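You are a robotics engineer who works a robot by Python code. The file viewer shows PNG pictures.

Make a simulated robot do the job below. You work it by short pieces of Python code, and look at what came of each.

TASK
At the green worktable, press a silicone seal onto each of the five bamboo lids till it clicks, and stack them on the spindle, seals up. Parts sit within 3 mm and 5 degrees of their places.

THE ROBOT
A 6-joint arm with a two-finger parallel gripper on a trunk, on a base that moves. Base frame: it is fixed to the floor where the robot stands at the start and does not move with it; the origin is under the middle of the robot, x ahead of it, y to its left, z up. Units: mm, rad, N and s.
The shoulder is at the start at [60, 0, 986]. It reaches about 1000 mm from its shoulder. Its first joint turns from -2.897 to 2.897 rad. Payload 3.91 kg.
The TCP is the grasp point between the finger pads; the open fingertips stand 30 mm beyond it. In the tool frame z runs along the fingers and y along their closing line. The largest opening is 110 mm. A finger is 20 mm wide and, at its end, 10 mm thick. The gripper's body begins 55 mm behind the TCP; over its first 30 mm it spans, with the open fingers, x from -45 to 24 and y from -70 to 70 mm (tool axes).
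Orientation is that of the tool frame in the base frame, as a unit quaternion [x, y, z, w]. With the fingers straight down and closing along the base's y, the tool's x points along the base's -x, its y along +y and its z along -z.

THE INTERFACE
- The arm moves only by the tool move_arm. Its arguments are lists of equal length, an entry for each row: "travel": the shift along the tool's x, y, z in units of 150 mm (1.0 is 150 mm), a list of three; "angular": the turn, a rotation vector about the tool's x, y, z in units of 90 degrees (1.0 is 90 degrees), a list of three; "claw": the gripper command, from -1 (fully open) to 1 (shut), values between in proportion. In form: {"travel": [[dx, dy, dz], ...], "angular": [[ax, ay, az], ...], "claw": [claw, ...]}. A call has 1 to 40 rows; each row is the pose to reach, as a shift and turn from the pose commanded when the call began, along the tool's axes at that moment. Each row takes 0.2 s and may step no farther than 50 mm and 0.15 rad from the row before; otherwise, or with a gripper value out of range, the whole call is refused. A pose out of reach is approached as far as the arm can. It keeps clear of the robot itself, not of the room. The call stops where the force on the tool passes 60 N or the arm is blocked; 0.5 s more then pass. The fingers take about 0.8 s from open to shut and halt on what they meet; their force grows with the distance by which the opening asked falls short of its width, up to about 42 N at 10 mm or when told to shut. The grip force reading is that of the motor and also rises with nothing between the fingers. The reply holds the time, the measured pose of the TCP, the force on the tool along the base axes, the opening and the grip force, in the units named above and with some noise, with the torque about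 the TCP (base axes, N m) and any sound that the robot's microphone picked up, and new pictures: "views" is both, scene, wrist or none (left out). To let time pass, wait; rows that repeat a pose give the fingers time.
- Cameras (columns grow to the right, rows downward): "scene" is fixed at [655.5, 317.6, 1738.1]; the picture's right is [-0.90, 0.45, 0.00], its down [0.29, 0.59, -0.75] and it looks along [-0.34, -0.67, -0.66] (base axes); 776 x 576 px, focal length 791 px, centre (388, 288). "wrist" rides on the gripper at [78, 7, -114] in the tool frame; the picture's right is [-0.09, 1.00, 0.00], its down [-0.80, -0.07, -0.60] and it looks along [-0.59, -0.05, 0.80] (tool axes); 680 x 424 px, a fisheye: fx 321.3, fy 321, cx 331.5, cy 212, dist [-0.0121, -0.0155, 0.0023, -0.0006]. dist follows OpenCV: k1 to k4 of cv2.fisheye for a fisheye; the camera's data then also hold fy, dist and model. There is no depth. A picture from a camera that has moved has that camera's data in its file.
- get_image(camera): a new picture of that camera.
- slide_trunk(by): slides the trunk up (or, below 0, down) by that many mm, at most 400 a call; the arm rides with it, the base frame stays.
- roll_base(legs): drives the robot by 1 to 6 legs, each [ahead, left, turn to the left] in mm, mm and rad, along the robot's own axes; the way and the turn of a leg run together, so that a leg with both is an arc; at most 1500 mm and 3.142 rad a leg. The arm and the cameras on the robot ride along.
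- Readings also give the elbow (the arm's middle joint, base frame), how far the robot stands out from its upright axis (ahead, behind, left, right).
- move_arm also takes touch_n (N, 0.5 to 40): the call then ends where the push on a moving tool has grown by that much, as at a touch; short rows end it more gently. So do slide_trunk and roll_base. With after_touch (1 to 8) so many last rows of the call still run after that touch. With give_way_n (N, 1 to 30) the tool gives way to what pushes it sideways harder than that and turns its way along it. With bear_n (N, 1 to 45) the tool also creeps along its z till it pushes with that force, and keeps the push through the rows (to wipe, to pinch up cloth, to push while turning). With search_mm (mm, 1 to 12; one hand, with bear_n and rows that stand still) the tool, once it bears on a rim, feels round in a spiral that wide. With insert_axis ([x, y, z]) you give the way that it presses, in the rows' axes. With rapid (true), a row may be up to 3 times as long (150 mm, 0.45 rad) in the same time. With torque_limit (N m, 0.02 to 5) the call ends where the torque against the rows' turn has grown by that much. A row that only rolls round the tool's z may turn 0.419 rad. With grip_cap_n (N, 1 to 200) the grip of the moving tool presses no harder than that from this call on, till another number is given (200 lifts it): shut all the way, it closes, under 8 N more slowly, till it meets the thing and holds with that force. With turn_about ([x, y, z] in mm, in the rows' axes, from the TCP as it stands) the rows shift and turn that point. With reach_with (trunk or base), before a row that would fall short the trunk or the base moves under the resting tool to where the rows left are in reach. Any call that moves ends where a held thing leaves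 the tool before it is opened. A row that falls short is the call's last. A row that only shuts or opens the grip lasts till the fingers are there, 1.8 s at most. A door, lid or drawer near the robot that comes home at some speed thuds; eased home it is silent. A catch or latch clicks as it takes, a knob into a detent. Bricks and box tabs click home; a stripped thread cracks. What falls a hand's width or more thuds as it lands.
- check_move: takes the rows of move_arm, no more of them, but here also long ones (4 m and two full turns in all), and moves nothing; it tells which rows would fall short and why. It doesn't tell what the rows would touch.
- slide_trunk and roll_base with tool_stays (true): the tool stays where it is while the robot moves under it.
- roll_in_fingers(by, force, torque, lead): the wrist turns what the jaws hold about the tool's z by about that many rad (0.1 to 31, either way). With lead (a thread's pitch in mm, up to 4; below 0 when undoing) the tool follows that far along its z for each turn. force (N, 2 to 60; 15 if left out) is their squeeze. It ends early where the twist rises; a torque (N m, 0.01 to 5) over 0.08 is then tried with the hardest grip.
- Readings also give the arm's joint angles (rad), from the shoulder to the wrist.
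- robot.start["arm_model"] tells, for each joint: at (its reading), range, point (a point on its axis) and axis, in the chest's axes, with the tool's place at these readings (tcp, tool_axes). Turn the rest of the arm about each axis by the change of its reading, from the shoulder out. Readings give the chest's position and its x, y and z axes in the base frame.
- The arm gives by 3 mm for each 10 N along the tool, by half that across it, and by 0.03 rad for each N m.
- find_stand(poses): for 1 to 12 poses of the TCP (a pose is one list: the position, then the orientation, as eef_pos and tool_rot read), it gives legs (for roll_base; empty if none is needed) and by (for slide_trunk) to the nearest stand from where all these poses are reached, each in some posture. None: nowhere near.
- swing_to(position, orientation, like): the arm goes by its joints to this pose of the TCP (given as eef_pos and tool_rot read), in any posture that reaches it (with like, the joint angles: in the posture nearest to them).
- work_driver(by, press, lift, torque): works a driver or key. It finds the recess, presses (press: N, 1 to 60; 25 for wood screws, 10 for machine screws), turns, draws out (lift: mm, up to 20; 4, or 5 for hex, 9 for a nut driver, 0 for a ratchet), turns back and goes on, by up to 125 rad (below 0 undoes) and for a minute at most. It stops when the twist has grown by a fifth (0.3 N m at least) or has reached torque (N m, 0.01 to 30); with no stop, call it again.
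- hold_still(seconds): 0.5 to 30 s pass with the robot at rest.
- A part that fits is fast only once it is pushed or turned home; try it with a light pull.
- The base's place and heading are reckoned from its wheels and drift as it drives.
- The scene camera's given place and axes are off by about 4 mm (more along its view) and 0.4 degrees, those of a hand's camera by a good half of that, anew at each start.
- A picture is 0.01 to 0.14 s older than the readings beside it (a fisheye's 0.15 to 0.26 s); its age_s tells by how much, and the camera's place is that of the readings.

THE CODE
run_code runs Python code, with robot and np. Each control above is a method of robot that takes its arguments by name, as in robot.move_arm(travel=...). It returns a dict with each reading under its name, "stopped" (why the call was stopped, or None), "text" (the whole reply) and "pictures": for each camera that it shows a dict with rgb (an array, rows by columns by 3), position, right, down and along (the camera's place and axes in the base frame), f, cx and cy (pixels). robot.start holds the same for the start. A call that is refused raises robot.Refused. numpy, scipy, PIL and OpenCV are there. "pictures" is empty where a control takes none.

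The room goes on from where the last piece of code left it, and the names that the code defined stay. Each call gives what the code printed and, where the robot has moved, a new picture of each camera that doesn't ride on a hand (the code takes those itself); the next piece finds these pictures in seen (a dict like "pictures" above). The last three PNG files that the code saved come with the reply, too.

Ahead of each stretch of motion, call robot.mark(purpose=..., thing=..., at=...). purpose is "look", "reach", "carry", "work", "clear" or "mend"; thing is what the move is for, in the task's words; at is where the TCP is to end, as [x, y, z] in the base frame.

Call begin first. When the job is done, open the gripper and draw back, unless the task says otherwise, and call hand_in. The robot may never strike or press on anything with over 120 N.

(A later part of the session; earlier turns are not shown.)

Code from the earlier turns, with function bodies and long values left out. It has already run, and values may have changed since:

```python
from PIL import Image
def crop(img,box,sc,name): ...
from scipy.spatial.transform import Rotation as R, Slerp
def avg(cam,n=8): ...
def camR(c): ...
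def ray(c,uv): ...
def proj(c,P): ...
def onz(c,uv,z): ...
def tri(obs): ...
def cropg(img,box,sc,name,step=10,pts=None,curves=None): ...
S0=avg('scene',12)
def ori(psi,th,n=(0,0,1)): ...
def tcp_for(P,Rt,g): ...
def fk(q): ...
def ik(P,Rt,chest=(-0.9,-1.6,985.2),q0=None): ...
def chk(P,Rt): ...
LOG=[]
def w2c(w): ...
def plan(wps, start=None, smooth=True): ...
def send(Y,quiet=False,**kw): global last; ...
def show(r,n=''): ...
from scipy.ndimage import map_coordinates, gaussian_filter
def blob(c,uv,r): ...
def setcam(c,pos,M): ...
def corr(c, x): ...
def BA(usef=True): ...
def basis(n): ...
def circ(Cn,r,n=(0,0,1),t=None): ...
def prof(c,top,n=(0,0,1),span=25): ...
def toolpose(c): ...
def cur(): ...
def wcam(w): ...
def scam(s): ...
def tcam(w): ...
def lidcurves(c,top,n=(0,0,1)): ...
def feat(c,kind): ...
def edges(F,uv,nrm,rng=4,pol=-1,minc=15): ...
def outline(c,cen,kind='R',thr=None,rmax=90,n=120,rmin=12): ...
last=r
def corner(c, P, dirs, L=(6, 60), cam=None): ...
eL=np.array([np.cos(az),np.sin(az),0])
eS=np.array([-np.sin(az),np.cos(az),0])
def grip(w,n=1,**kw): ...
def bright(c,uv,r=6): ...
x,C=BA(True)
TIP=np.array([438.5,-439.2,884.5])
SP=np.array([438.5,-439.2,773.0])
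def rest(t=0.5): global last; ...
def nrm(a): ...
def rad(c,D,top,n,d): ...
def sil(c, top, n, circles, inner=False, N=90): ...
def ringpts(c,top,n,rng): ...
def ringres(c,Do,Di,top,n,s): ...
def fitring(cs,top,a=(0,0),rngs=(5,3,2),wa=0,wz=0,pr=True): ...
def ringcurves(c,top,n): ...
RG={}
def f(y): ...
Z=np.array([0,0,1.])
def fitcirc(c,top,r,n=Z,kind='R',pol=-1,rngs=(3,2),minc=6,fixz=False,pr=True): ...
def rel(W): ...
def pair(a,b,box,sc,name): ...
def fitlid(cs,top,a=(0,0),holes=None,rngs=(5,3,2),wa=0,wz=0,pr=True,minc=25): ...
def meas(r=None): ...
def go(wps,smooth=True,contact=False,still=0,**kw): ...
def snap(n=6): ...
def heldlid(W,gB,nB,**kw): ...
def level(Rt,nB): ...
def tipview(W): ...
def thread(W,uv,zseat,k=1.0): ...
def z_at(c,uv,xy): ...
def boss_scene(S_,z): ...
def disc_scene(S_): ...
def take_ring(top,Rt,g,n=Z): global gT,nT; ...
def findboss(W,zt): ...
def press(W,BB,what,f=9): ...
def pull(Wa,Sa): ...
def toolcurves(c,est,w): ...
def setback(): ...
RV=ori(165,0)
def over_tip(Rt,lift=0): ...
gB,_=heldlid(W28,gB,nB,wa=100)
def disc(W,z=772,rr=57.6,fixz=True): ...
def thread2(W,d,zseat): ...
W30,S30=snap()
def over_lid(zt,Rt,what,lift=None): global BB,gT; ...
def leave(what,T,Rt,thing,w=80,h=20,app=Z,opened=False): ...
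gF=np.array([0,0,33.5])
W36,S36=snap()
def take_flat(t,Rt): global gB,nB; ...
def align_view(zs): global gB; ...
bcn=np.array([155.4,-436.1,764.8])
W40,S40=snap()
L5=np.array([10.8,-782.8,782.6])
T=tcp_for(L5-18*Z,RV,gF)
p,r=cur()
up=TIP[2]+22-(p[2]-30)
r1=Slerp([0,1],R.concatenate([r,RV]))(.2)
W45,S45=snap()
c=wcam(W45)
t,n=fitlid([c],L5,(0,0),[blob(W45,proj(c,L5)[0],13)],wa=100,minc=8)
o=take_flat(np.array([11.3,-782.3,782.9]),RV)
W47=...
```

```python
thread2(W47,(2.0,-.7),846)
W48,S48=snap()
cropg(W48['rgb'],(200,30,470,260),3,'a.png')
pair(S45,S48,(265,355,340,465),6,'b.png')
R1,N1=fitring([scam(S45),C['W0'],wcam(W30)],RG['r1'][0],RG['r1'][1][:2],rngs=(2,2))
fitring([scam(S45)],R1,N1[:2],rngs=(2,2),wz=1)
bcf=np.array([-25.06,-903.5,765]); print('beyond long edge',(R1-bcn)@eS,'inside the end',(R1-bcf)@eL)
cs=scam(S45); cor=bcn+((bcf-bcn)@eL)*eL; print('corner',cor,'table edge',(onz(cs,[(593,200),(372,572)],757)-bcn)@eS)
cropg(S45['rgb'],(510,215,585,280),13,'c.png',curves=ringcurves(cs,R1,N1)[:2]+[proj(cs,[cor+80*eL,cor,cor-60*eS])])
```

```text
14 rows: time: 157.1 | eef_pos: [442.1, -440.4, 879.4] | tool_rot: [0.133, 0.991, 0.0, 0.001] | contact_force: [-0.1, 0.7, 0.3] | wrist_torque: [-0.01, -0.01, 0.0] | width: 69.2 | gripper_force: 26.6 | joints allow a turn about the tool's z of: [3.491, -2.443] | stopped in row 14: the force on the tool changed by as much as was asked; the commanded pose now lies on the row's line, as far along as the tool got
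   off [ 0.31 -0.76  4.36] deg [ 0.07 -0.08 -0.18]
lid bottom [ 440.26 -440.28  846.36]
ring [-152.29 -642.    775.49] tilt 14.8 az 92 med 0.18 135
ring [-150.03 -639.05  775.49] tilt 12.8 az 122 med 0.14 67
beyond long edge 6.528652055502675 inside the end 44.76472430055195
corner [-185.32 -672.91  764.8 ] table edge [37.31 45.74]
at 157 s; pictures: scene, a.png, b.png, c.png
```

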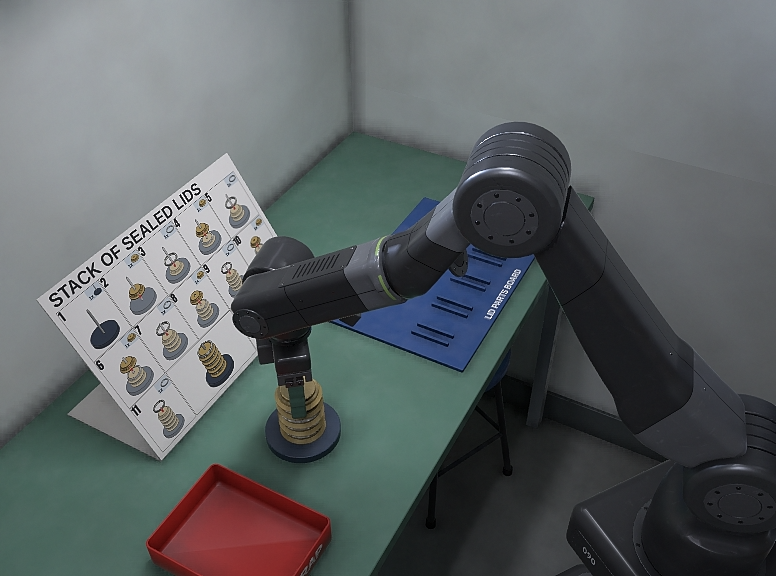

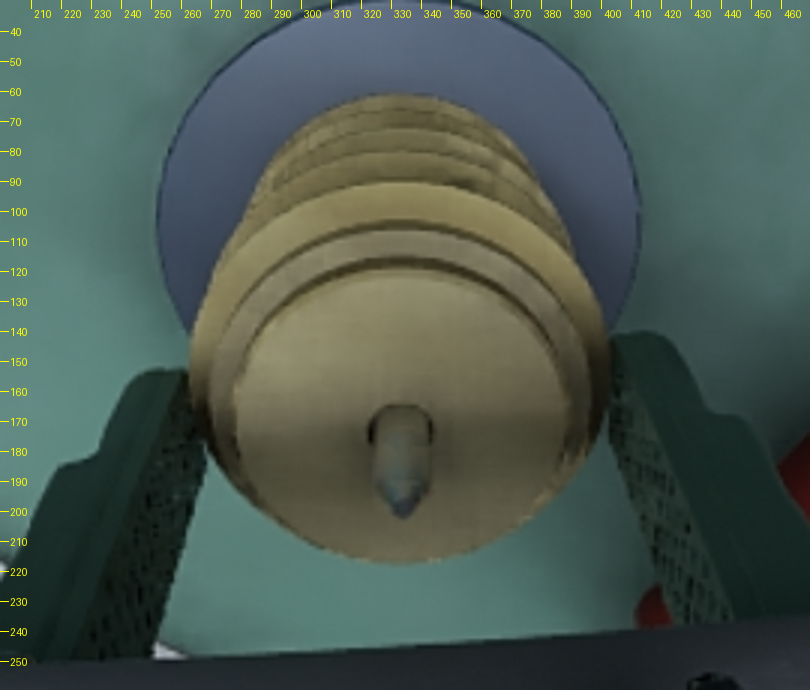

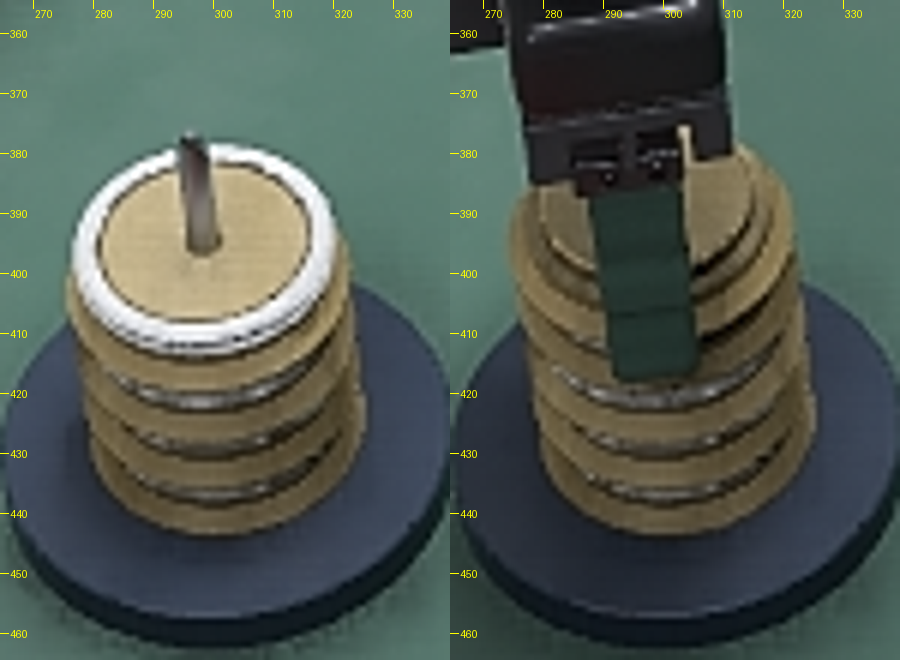

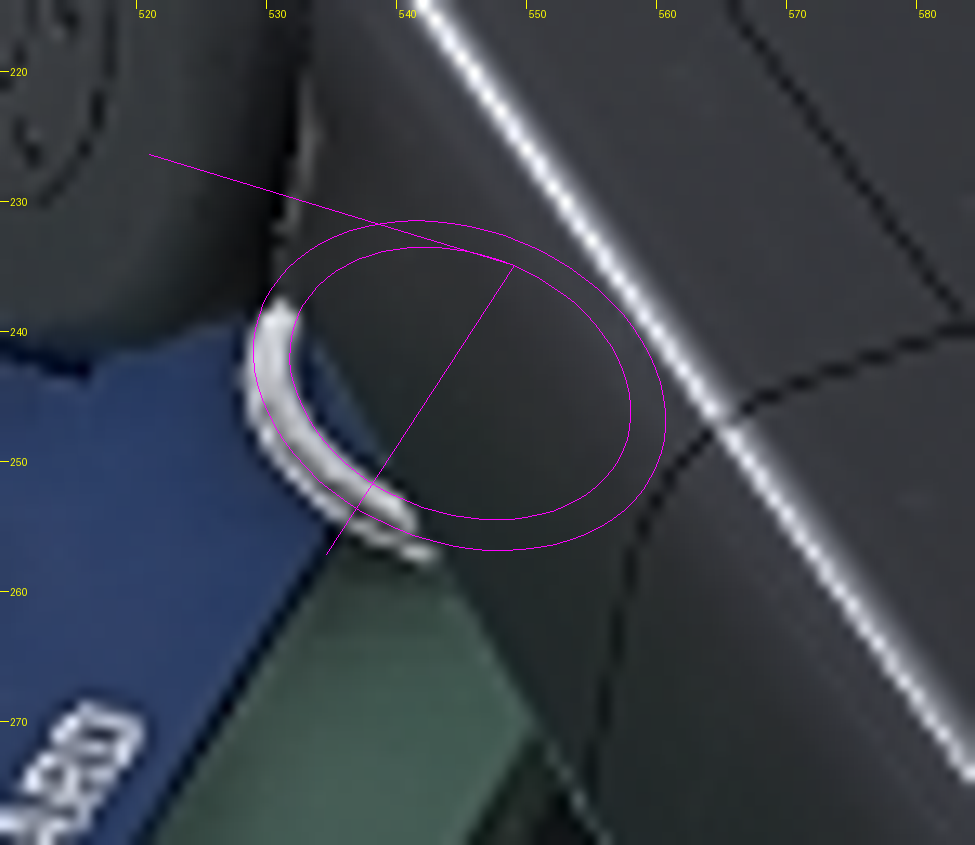

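```python
R1,N1=fitring([scam(S0),scam(S36),C['W0'],wcam(W30)],RG['r1'][0],RG['r1'][1][:2],rngs=(2,2))
print('beyond long edge',(R1-bcn)@eS)
N1=np.cos(np.radians(12.8))*Z+np.sin(np.radians(12.8))*eS; R1=np.array([-153,-642.8,771.2])
RR1=ori(124.8,0,N1); gV1=np.array([0,0,30.2])
T=tcp_for(R1-3.3*N1,RR1,gV1)
leave('fifth bamboo lid',T,RR1,'fifth silicone seal',w=82,h=24,app=N1)
W49,S49=snap(); c=wcam(W49)
top,n=fitring([c],R1,N1[:2]/N1[2],rngs=(7,4,2)); fitring([c,scam(S0)],top,n[:2]/n[2],rngs=(2,2))
cropg(W49['rgb'],(150,0,500,250),3,'a.png',curves=ringcurves(c,top,n))
pair(S45,S49,(265,355,340,465),6,'b.png'); print(boss_scene(S49,862),disc_scene(S49))
```

```text
ring [-152.48 -642.41  772.16] tilt 11.9 az 122 med 0.21 279
beyond long edge 6.298190098803629
1 rows: time: 157.8 | eef_pos: [442.5, -440.2, 879.5] | tool_rot: [0.133, 0.991, 0.0, 0.001] | contact_force: [-0.1, 0.3, 0.1] | mean force: [-0.22, -0.18, 0.23] | wrist_torque: [0.01, 0.01, -0.01] | width: 83.7 | gripper_force: 0.0 | joints allow a turn about the tool's z of: [3.491, -2.443]
23 rows: time: 163.1 | eef_pos: [-161.6, -633.3, 819.3] | tool_rot: [0.46, 0.881, -0.05, 0.099] | contact_force: [-0.2, 0.8, 0.5] | mean force: [0.21, -0.28, 0.1] | wrist_torque: [-0.01, -0.05, 0.02] | width: 81.0 | gripper_force: 0.0 | joints allow a turn about the tool's z of: [4.014, -1.92]
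   off [-2.23  0.03 -0.8 ] deg [ 0.22 -0.08  0.14]
ring [-152.58 -644.56  770.9 ] tilt 12.8 az 126 med 0.24 169
ring [-152.86 -644.1   771.51] tilt 12.2 az 125 med 0.33 345
[ 438.82 -439.29  862.  ] [ 438.39 -439.17  771.25]
at 163 s; pictures: scene, a.png, b.png
```

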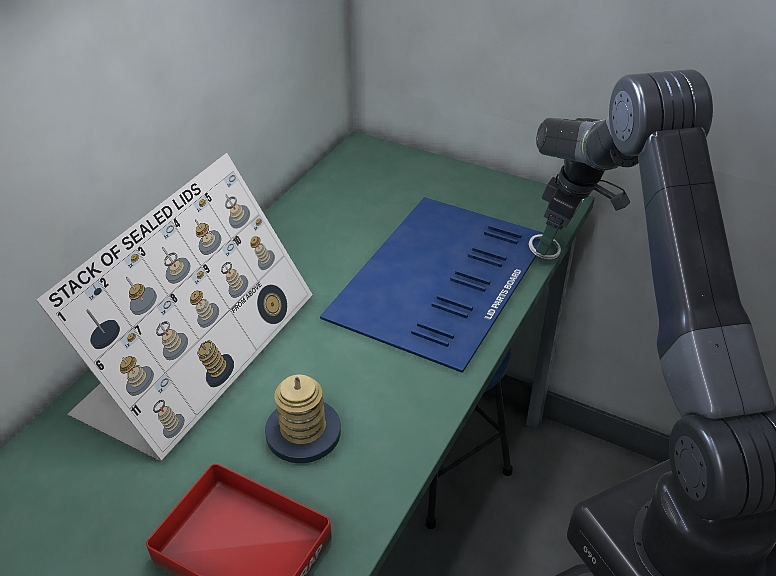

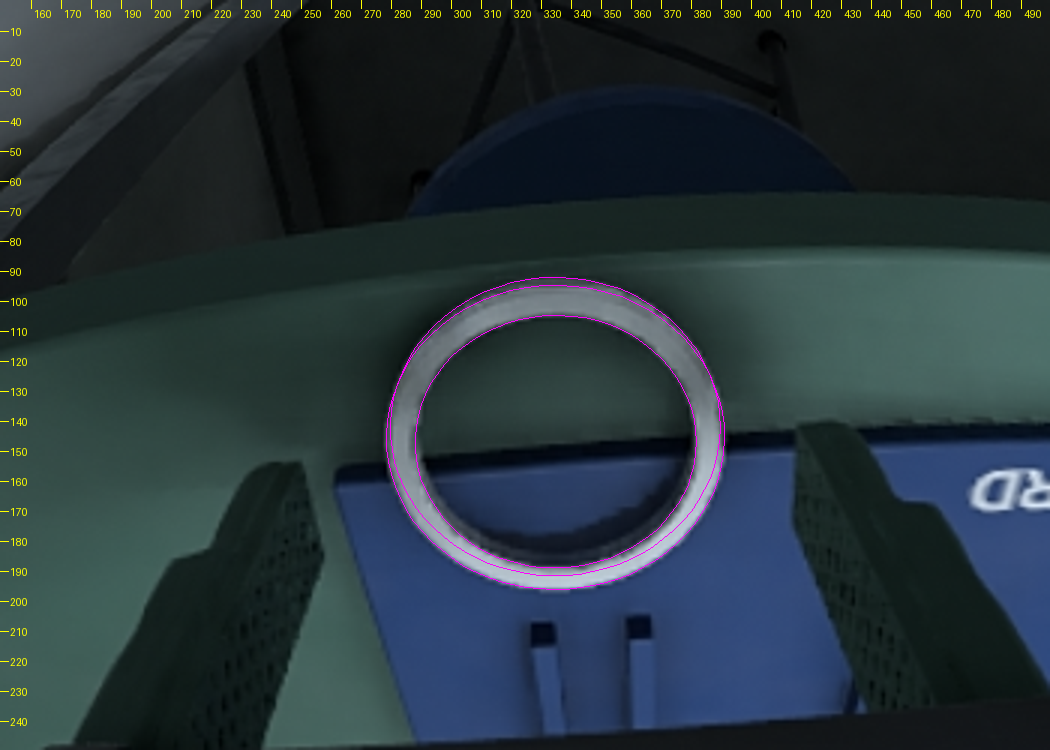

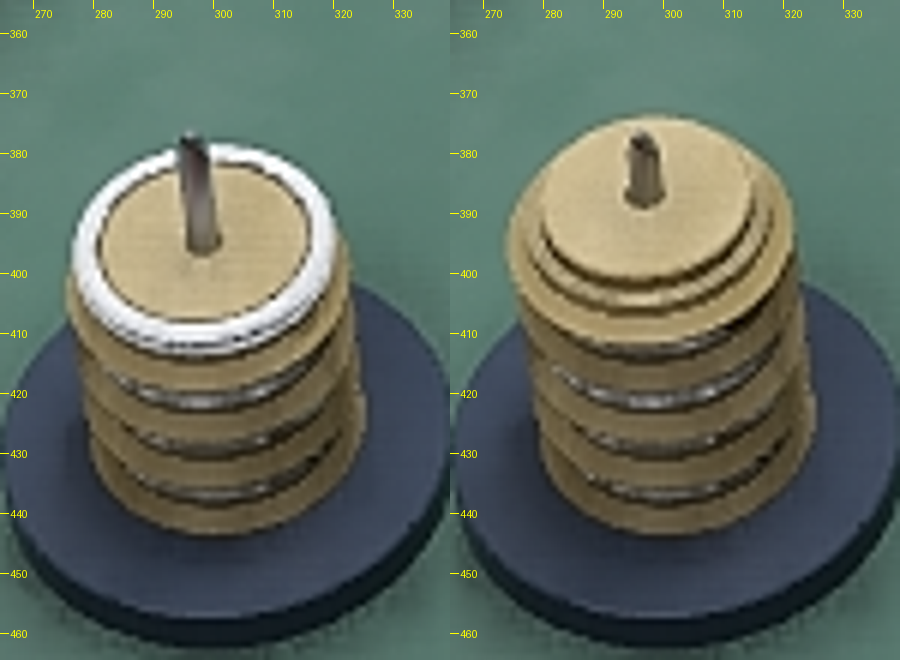

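```python
top=np.array([-152.6,-644.2,771.0]); N1=np.cos(np.radians(12.5))*Z+np.sin(np.radians(12.5))*eS
RR1=ori(124.8,0,N1); T=tcp_for(top-3.3*N1,RR1,gV1)
go([(T+4*N1,RR1,75,5),(T-4*N1,RR1,75,2)],touch_n=2.5,smooth=False,contact=True)
W50,S50=snap(); c=wcam(W50); t2,n2=fitring([c],top,N1[:2]/N1[2]); p,r=W50['est']; g=r.inv().apply(t2-3.3*n2-p); print(g)
if np.linalg.norm(g-gV1)<3:
    grip(0,grip_cap_n=200)
    W51,S51=snap(); c=wcam(W51); t2,n2=fitring([c],top,N1[:2]/N1[2]); p,r=W51['est']
    gT=r.inv().apply(t2-p); nT=r.inv().apply(n2); print('mid in tool',gT-3.3*nT,nT)
    pair(W50,W51,(225,70,445,250),3,'a.png')
```

```text
9 rows: time: 165.6 | eef_pos: [-154.5, -639.5, 796.0] | tool_rot: [0.46, 0.881, -0.048, 0.1] | contact_force: [-0.3, -0.6, 0.7] | wrist_torque: [0.0, -0.01, 0.0] | width: 75.0 | gripper_force: 0.0 | joints allow a turn about the tool's z of: [4.014, -1.92] | stopped in row 9: the force on the tool changed by as much as was asked; the commanded pose now lies on the row's line, as far along as the tool got
   off [1.18 0.64 3.14] deg [ 0.08 -0.42  0.12]
ring [-154.34 -645.69  770.86] tilt 12.6 az 124 med 0.23 166
[ 0.72 -3.83 29.4 ]
at 166 s; pictures: scene
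```

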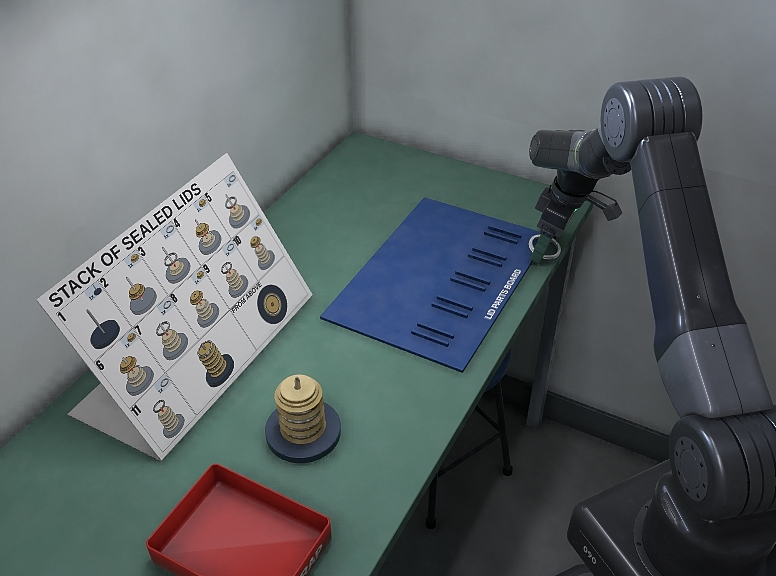

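```python
p,r=cur(); P=p+r.apply([0,-3.4,-.3])
go([(P,r,None,4),(P,r,0,4)],smooth=False,contact=True,grip_cap_n=200)
W51,S51=snap(); c=wcam(W51); t2,n2=fitring([c],t2,N1[:2]/N1[2]); p,r=W51['est']
gT=r.inv().apply(t2-p); nT=r.inv().apply(n2); print('mid in tool',gT-3.3*nT,nT*100)
pair(W50,W51,(225,70,445,250),3,'a.png')
```

```text
2 rows: time: 166.9 | eef_pos: [-157.6, -639.1, 796.3] | tool_rot: [0.461, 0.881, -0.048, 0.097] | contact_force: [0.4, 0.2, 0.3] | wrist_torque: [0.01, 0.03, 0.02] | width: 61.8 | gripper_force: 41.7 | joints allow a turn about the tool's z of: [4.014, -1.92]
   off [-0.84  1.43 -0.43] deg [ 0.24 -0.14  0.02]
ring [-153.9  -645.86  771.48] tilt 12.7 az 127 med 0.21 143
mid in tool [ 0.04 -0.06 29.2 ] [   0.62   -0.28 -100.  ]
at 167 s; pictures: scene, a.png
```

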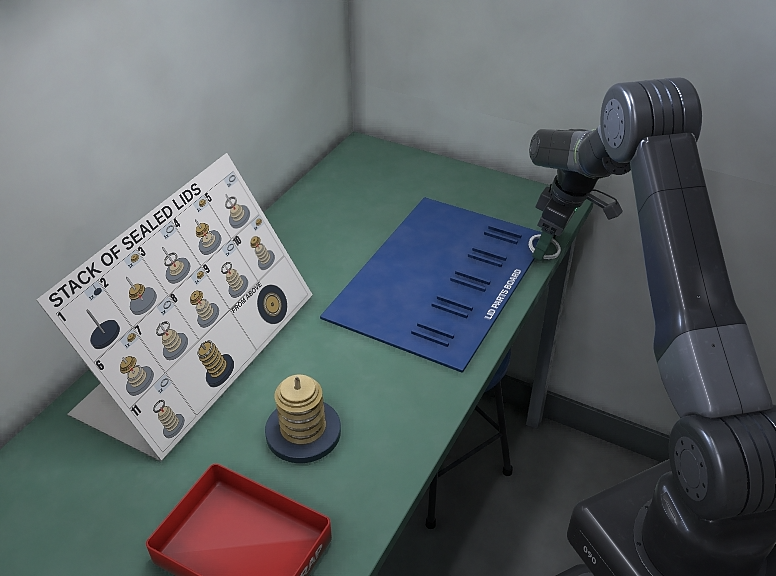

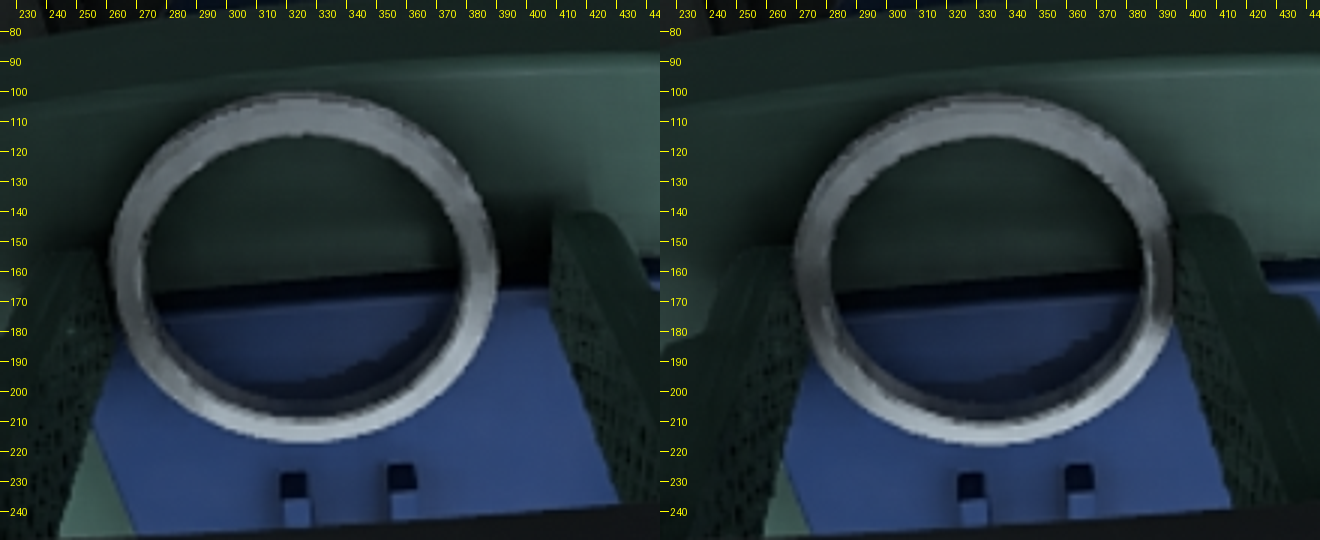

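```python
W52,S52=over_lid(862,ori(130,0),'fifth silicone seal onto the fifth lid',lift=30*N1)
c=wcam(W52); cs=scam(S52); p,r=W52['est']
fitring([c],p+r.apply(gT),rngs=(2,2)); rt,_=fitring([c,cs],p+r.apply(gT),rngs=(2,2),wa=100)
D=disc(W52,772.4); rim=fitcirc(c,[D[0],D[1],849],35,rngs=(3,2),fixz=True,minc=10)
cropg(W52['rgb'],(250,60,420,230),6,'a.png',curves=lidcurves(c,rim+14*Z)+[proj(c,circ([D[0],D[1],885.8],1.6))])
```

```text
22 rows: time: 172.5 | eef_pos: [439.1, -438.3, 904.9] | tool_rot: [0.423, 0.906, -0.001, 0.001] | contact_force: [0.6, -0.1, -0.1] | wrist_torque: [-0.01, 0.0, -0.02] | width: 61.8 | gripper_force: 42.9 | joints allow a turn about the tool's z of: [2.793, -3.142]
   off [0.78 0.65 0.46] deg [-0.07 -0.04 -0.  ]
 rows: time: 173.0 | eef_pos: [439.0, -438.7, 904.6] | tool_rot: [0.423, 0.906, -0.001, 0.001] | contact_force: [0.4, 0.1, 0.1] | mean force: [-0.13, 0.07, -0.29] | wrist_torque: [0.01, -0.01, -0.01] | width: 61.8 | gripper_force: 41.7
circle [ 439.65 -439.21  772.4 ] n 80 med 0.16
circle [ 438.95 -438.1   865.2 ] n 29 med 0.22
ring [ 439.22 -438.74  879.32] tilt 0.5 az 148 med 0.26 110
expected ring [ 439.14 -438.71  879.36]
ring [ 439.3  -438.87  878.81] tilt 1.2 az 150 med 0.27 111
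ring [ 439.21 -438.65  879.52] tilt 0.0 az 123 med 0.59 201
circle [ 439.65 -439.21  772.4 ] n 80 med 0.16
circle [ 440.52 -439.77  849.  ] n 64 med 0.15
at 173 s; pictures: scene, c.png, b.png, a.png
```

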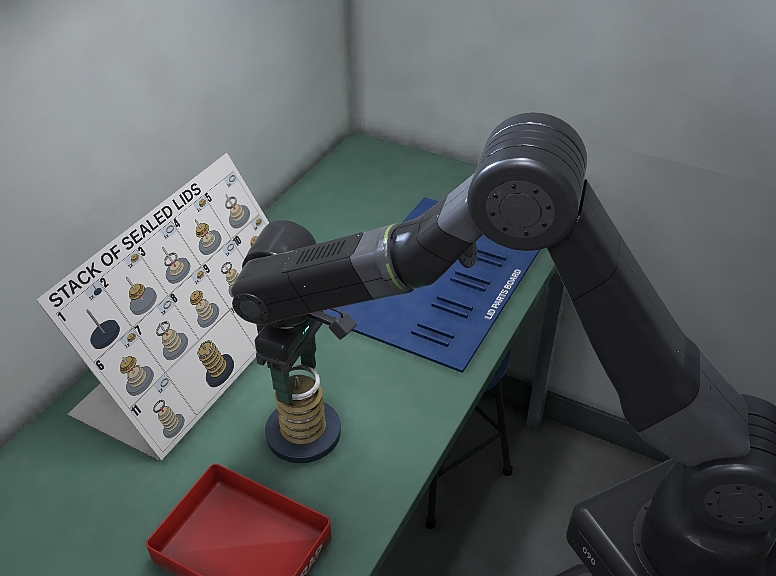

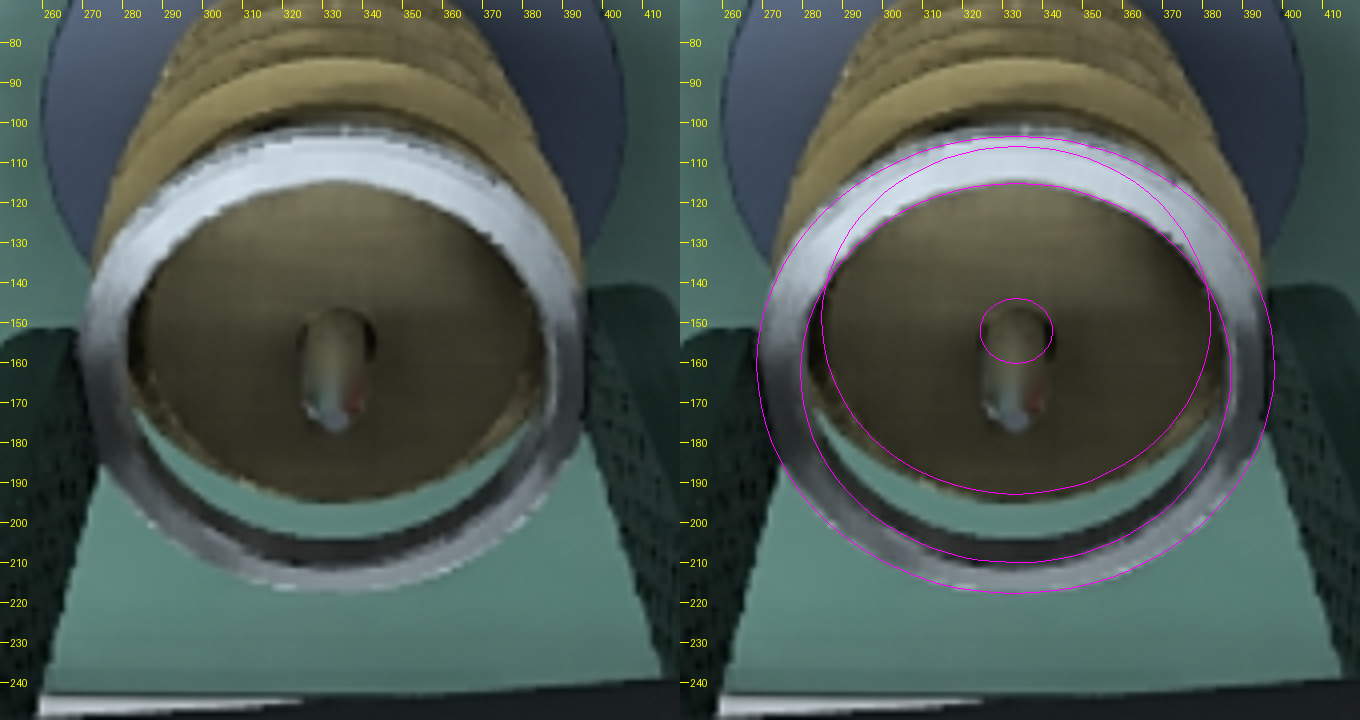

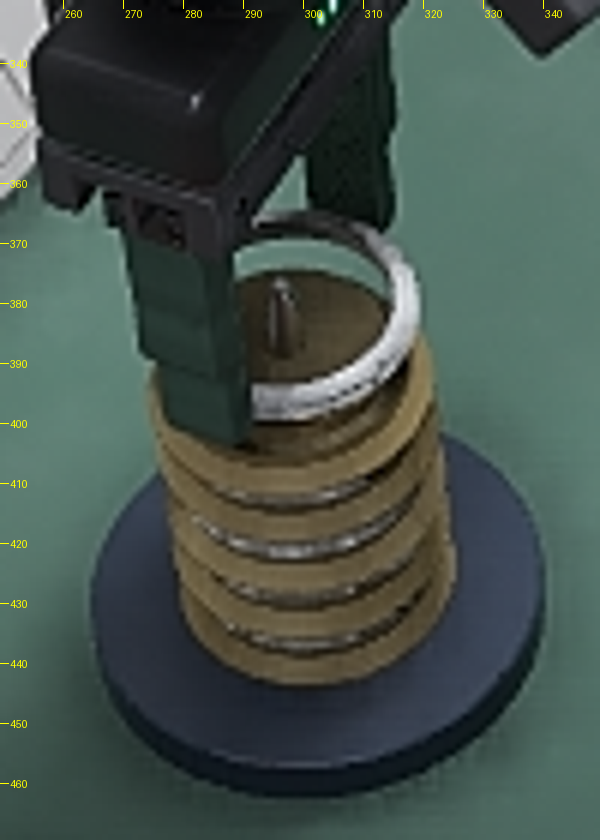

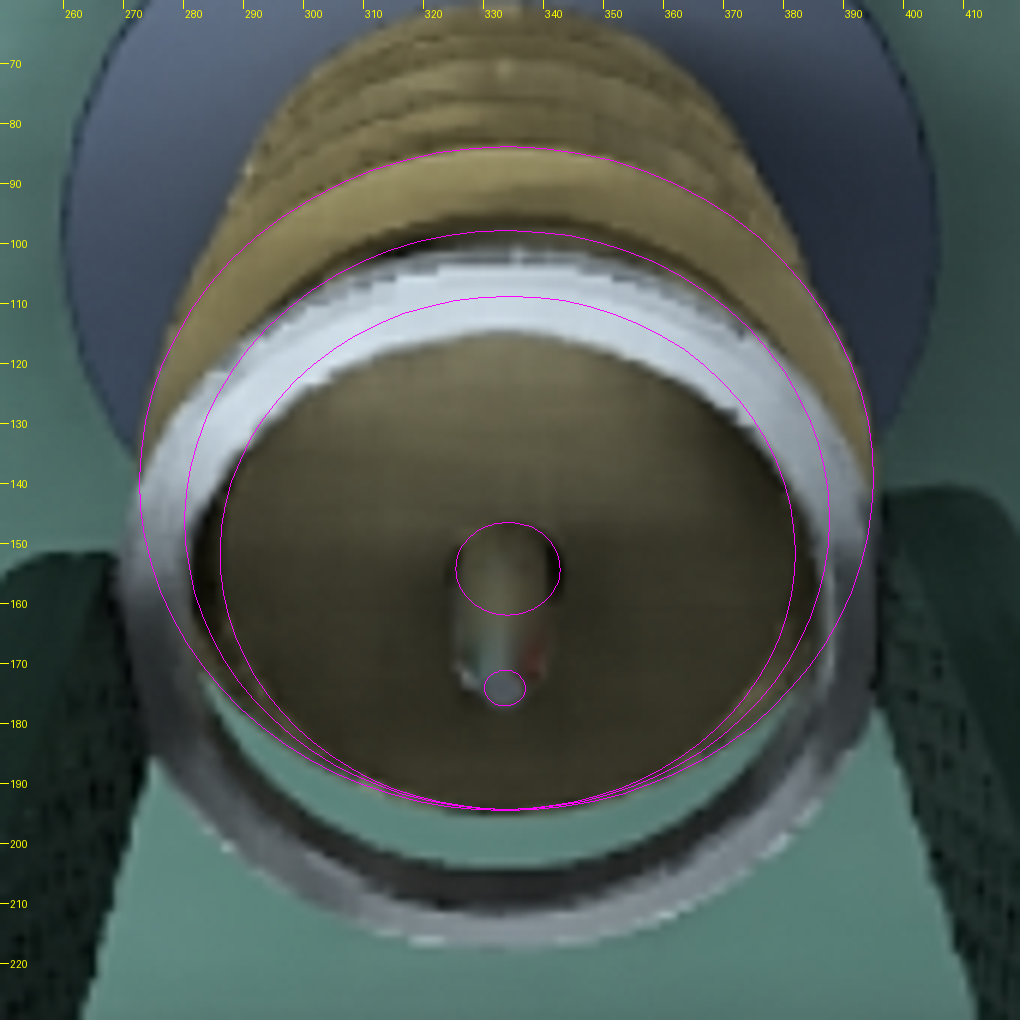

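```python
p,r=W52['est']; BB=p+r.apply(gT)+[.85,-.65,0]; BB[2]=861.5
W53,S53=press(W52,BB,'press fifth silicone seal onto its lid',f=9)
pair(W52,W53,(250,60,420,250),4,'a.png')
if last.get('heard')=='snap':
    W54,S54=pull(W53,S53); pair(W53,W54,(250,60,420,250),4,'a.png')
```

```text
9 rows: time: 175.2 | eef_pos: [439.3, -440.4, 890.6] | tool_rot: [0.423, 0.906, -0.001, 0.001] | contact_force: [0.9, -0.6, 0.7] | wrist_torque: [0.01, 0.02, 0.02] | width: 61.8 | gripper_force: 41.5 | joints allow a turn about the tool's z of: [2.793, -3.142] | heard: snap | stopped in row 9: the force on the tool changed by as much as was asked; the commanded pose now lies on the row's line, as far along as the tool got
   off [-1.01 -1.57  7.33] deg [-0.07  0.02  0.04]
boss [ 439.77 -442.09  862.51] ring [ 438.97 -440.86  865.19] ring-boss [-0.8   1.24  2.67]
3 rows: time: 175.9 | eef_pos: [438.2, -439.8, 895.2] | tool_rot: [0.423, 0.906, 0.0, 0.0] | contact_force: [-0.6, 0.5, -0.1] | wrist_torque: [-0.02, -0.02, 0.01] | width: 61.8 | gripper_force: 41.5 | joints allow a turn about the tool's z of: [2.793, -3.142]
   off [-0.85  1.   -0.91] deg [ 0.    0.06 -0.02]
boss [ 439.77 -442.09  862.51] ring [ 438.97 -440.86  865.19] ring-boss [-0.8   1.24  2.67]
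boss [ 439.74 -442.04  867.51] ring [ 438.98 -440.84  870.12] ring-boss [-0.76  1.2   2.61]
at 176 s; pictures: scene, c.png, a.png
```

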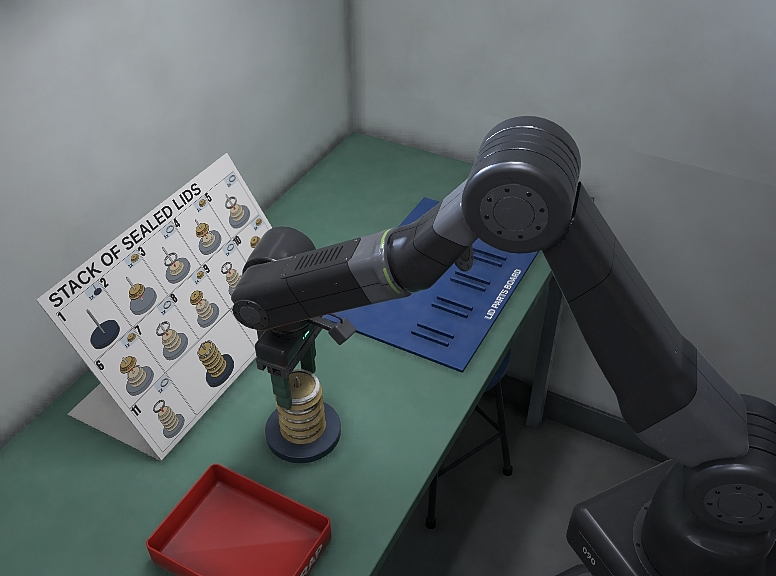

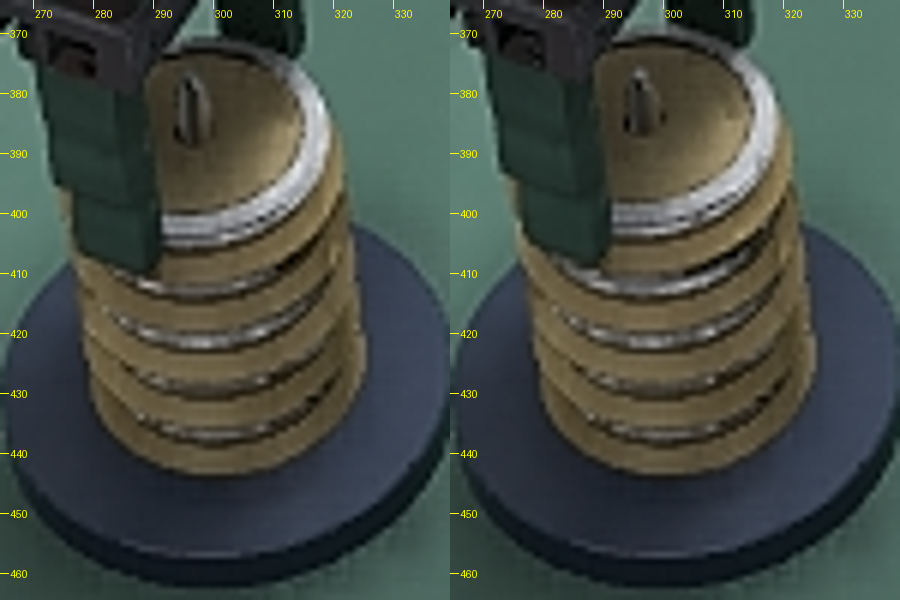

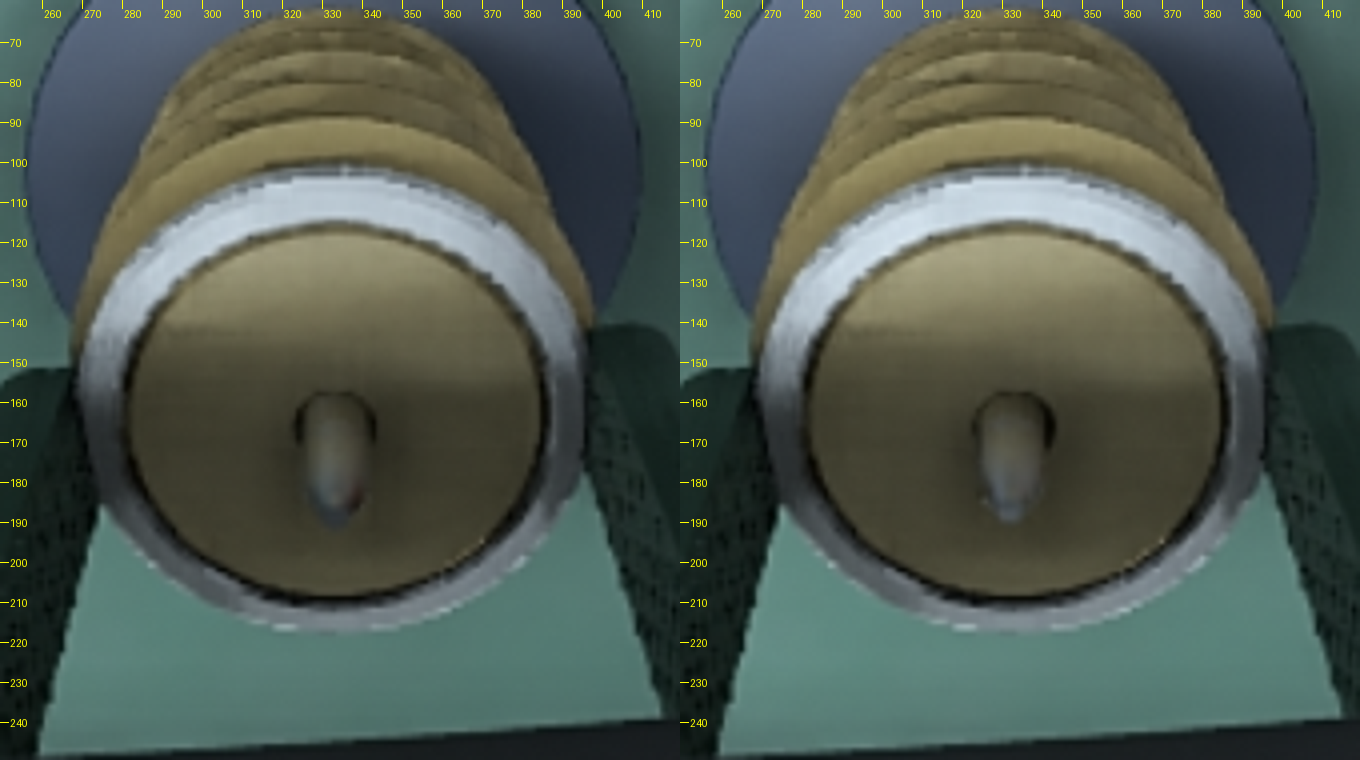

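```python
p,r=cur(); go([(p-4.7*Z,r,None,2.5)],smooth=False,contact=True)
p,r=cur(); E=np.array([345,-535,975.])
robot.mark(purpose='clear',thing='finished stack of sealed lids',at=E.tolist()); grip(88)
go([(p+58*Z,r,100,25),(E,r,110,35)],still=2)
W55,S55=snap(10); cs=scam(S55)
print([ (l['time'],l['heard']) for l in LOG if l.get('heard')])
print('disc',disc_scene(S0),disc_scene(S55))
fitring([cs],np.array([438.5,-439.2,862]),rngs=(2,2),wz=1)
pair(S49,S55,(258,358,348,470),7,'a.png')
cropg(W55['rgb'],(340,0,680,260),4,'b.png',step=0)
Image.fromarray(np.clip(abs(S55['rgb'].astype(int)-S0['rgb'])*3,0,255).astype(np.uint8)).save('c.png')
for k in range(5):
    z=775+18.3*k; d=cs['position']-SP; t0=np.arctan2(d[1],d[0]); o=[]
    zs=np.arange(z-5,z+5,.25)
    for zz in zs:
        q=proj(cs,circ([438.5,-439.2,zz],35,Z,t0+np.radians(np.linspace(-45,45,31)))); o.append(map_coordinates(feat(S55,'RB'),[q[:,1],q[:,0]],order=3).mean())
    print(k+1,'rim z',zs[np.argmax(np.gradient(o))])
```

```text
2 rows: time: 176.7 | eef_pos: [439.0, -439.2, 890.1] | tool_rot: [0.422, 0.907, -0.001, 0.0] | contact_force: [0.1, 0.5, 0.9] | wrist_torque: [0.06, 0.01, 0.0] | width: 61.8 | gripper_force: 41.9 | joints allow a turn about the tool's z of: [2.793, -3.142]
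   off [ 0.37  1.13 -0.43] deg [-0.07  0.02  0.09]
1 rows: time: 177.4 | eef_pos: [439.3, -439.4, 890.2] | tool_rot: [0.423, 0.906, 0.0, -0.001] | contact_force: [-0.5, 0.6, 0.3] | mean force: [-0.27, 0.14, 0.37] | wrist_torque: [-0.02, -0.04, -0.01] | width: 87.5 | gripper_force: 0.1 | joints allow a turn about the tool's z of: [2.793, -3.142]
11 rows: time: 179.9 | eef_pos: [345.2, -533.4, 974.7] | tool_rot: [0.423, 0.906, 0.002, -0.001] | contact_force: [-1.1, 0.8, 1.0] | mean force: [-0.08, -0.28, -0.11] | wrist_torque: [0.0, 0.01, 0.01] | width: 109.6 | gripper_force: 0.1 | joints allow a turn about the tool's z of: [2.967, -2.793]
   off [ 0.84  0.14 -0.01] deg [0.29 0.07 0.01]
[(31.8, 'snap'), (69.0, 'snap'), (102.9, 'snap, pop'), (103.9, 'snap'), (137.7, 'snap'), (175.2, 'snap')]
disc [ 438.29 -439.14  770.92] [ 438.27 -439.13  770.39]
ring [ 438.33 -440.49  862.  ] tilt 1.4 az 79 med 0.18 184
1 rim z 773.5
2 rim z 792.55
3 rim z 810.85
4 rim z 830.15
5 rim z 847.95
at 180 s; pictures: scene, a.png, b.png, c.png
```

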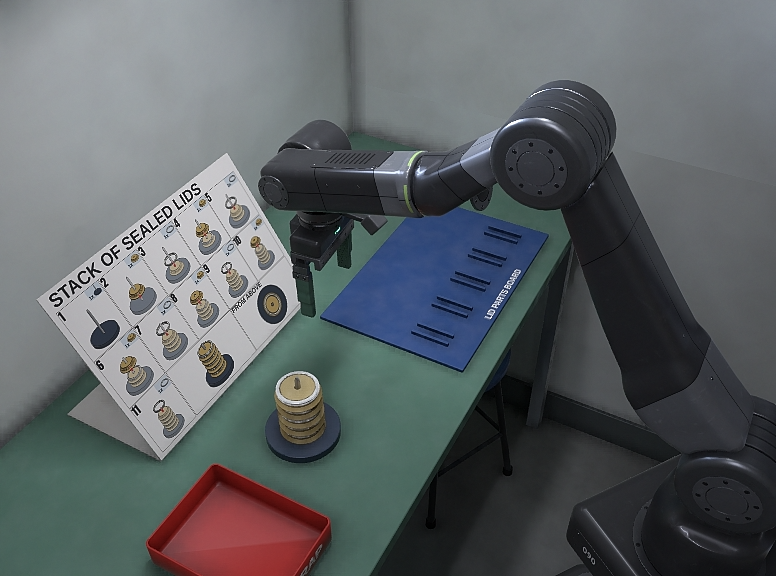

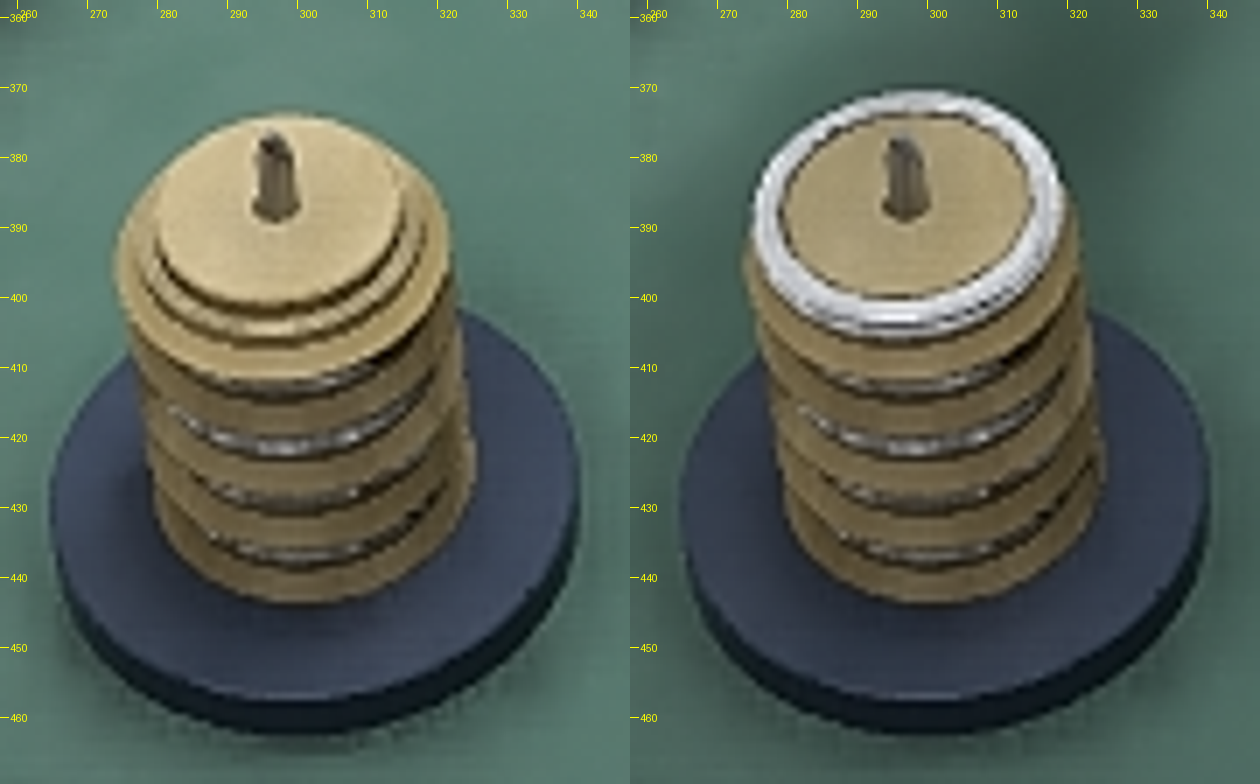

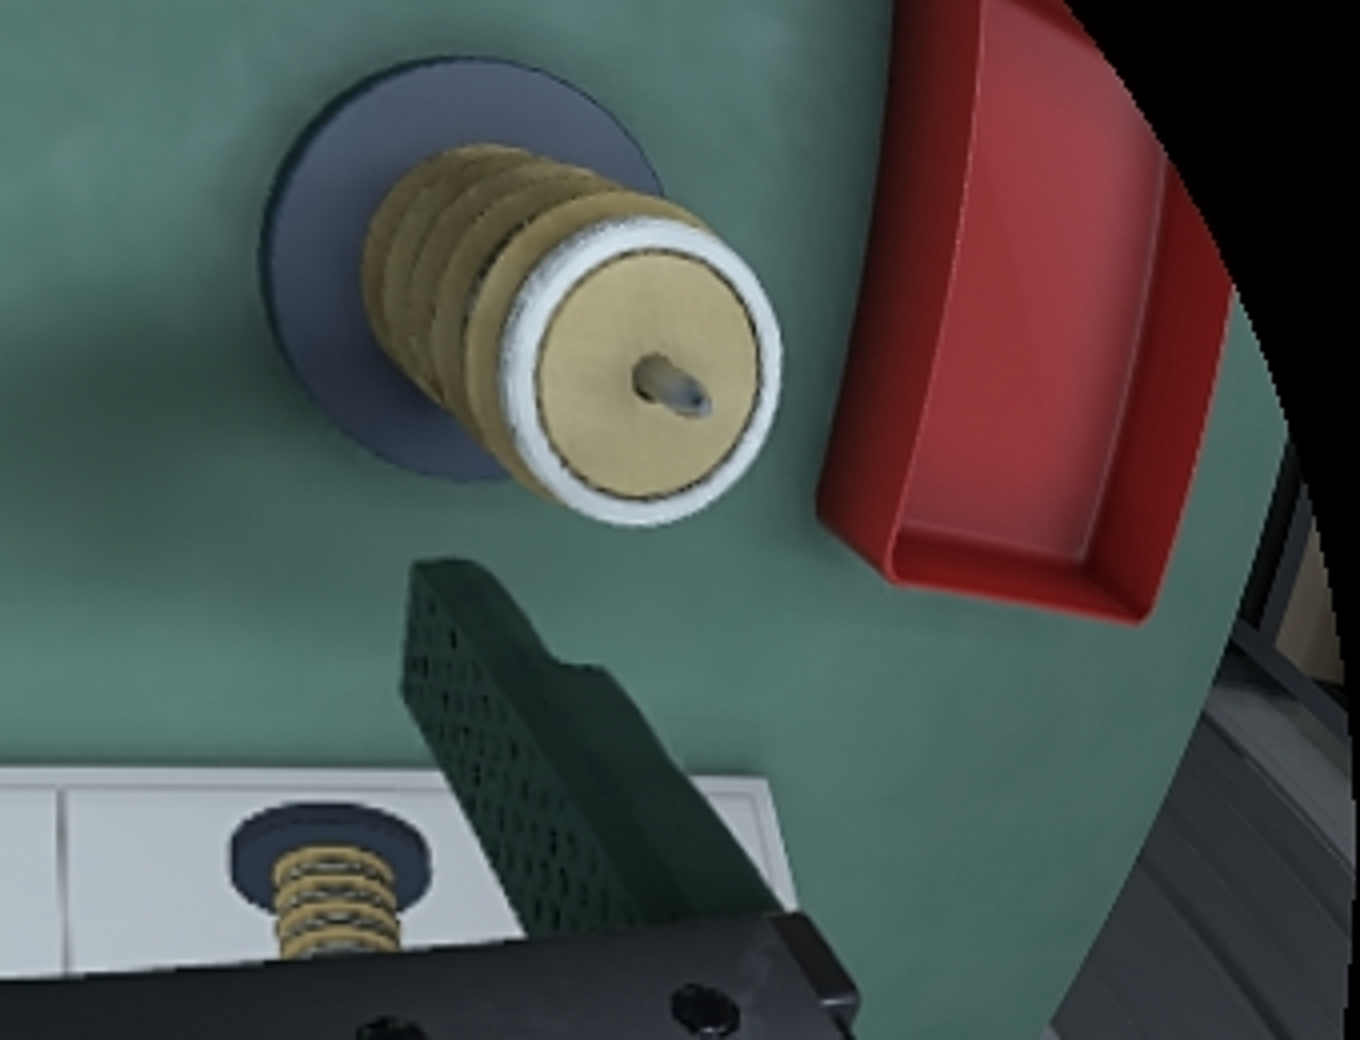

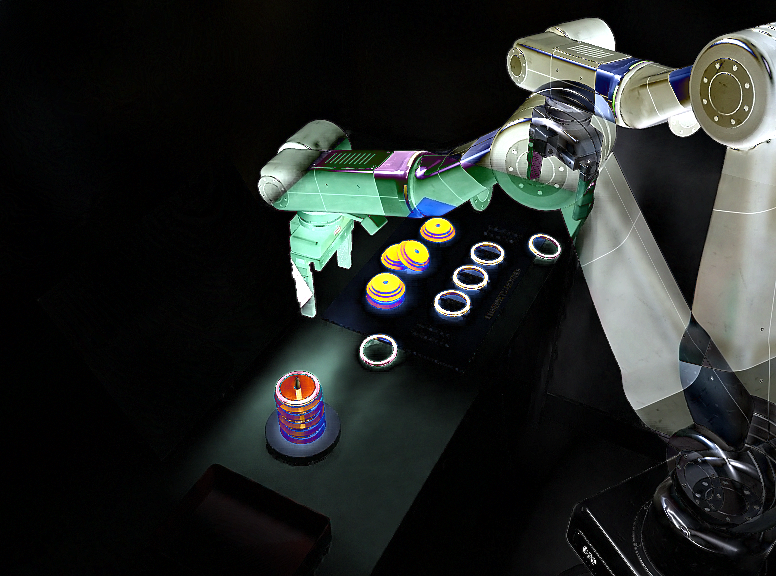

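Request:
hand_in()

```text
Handed in.
```

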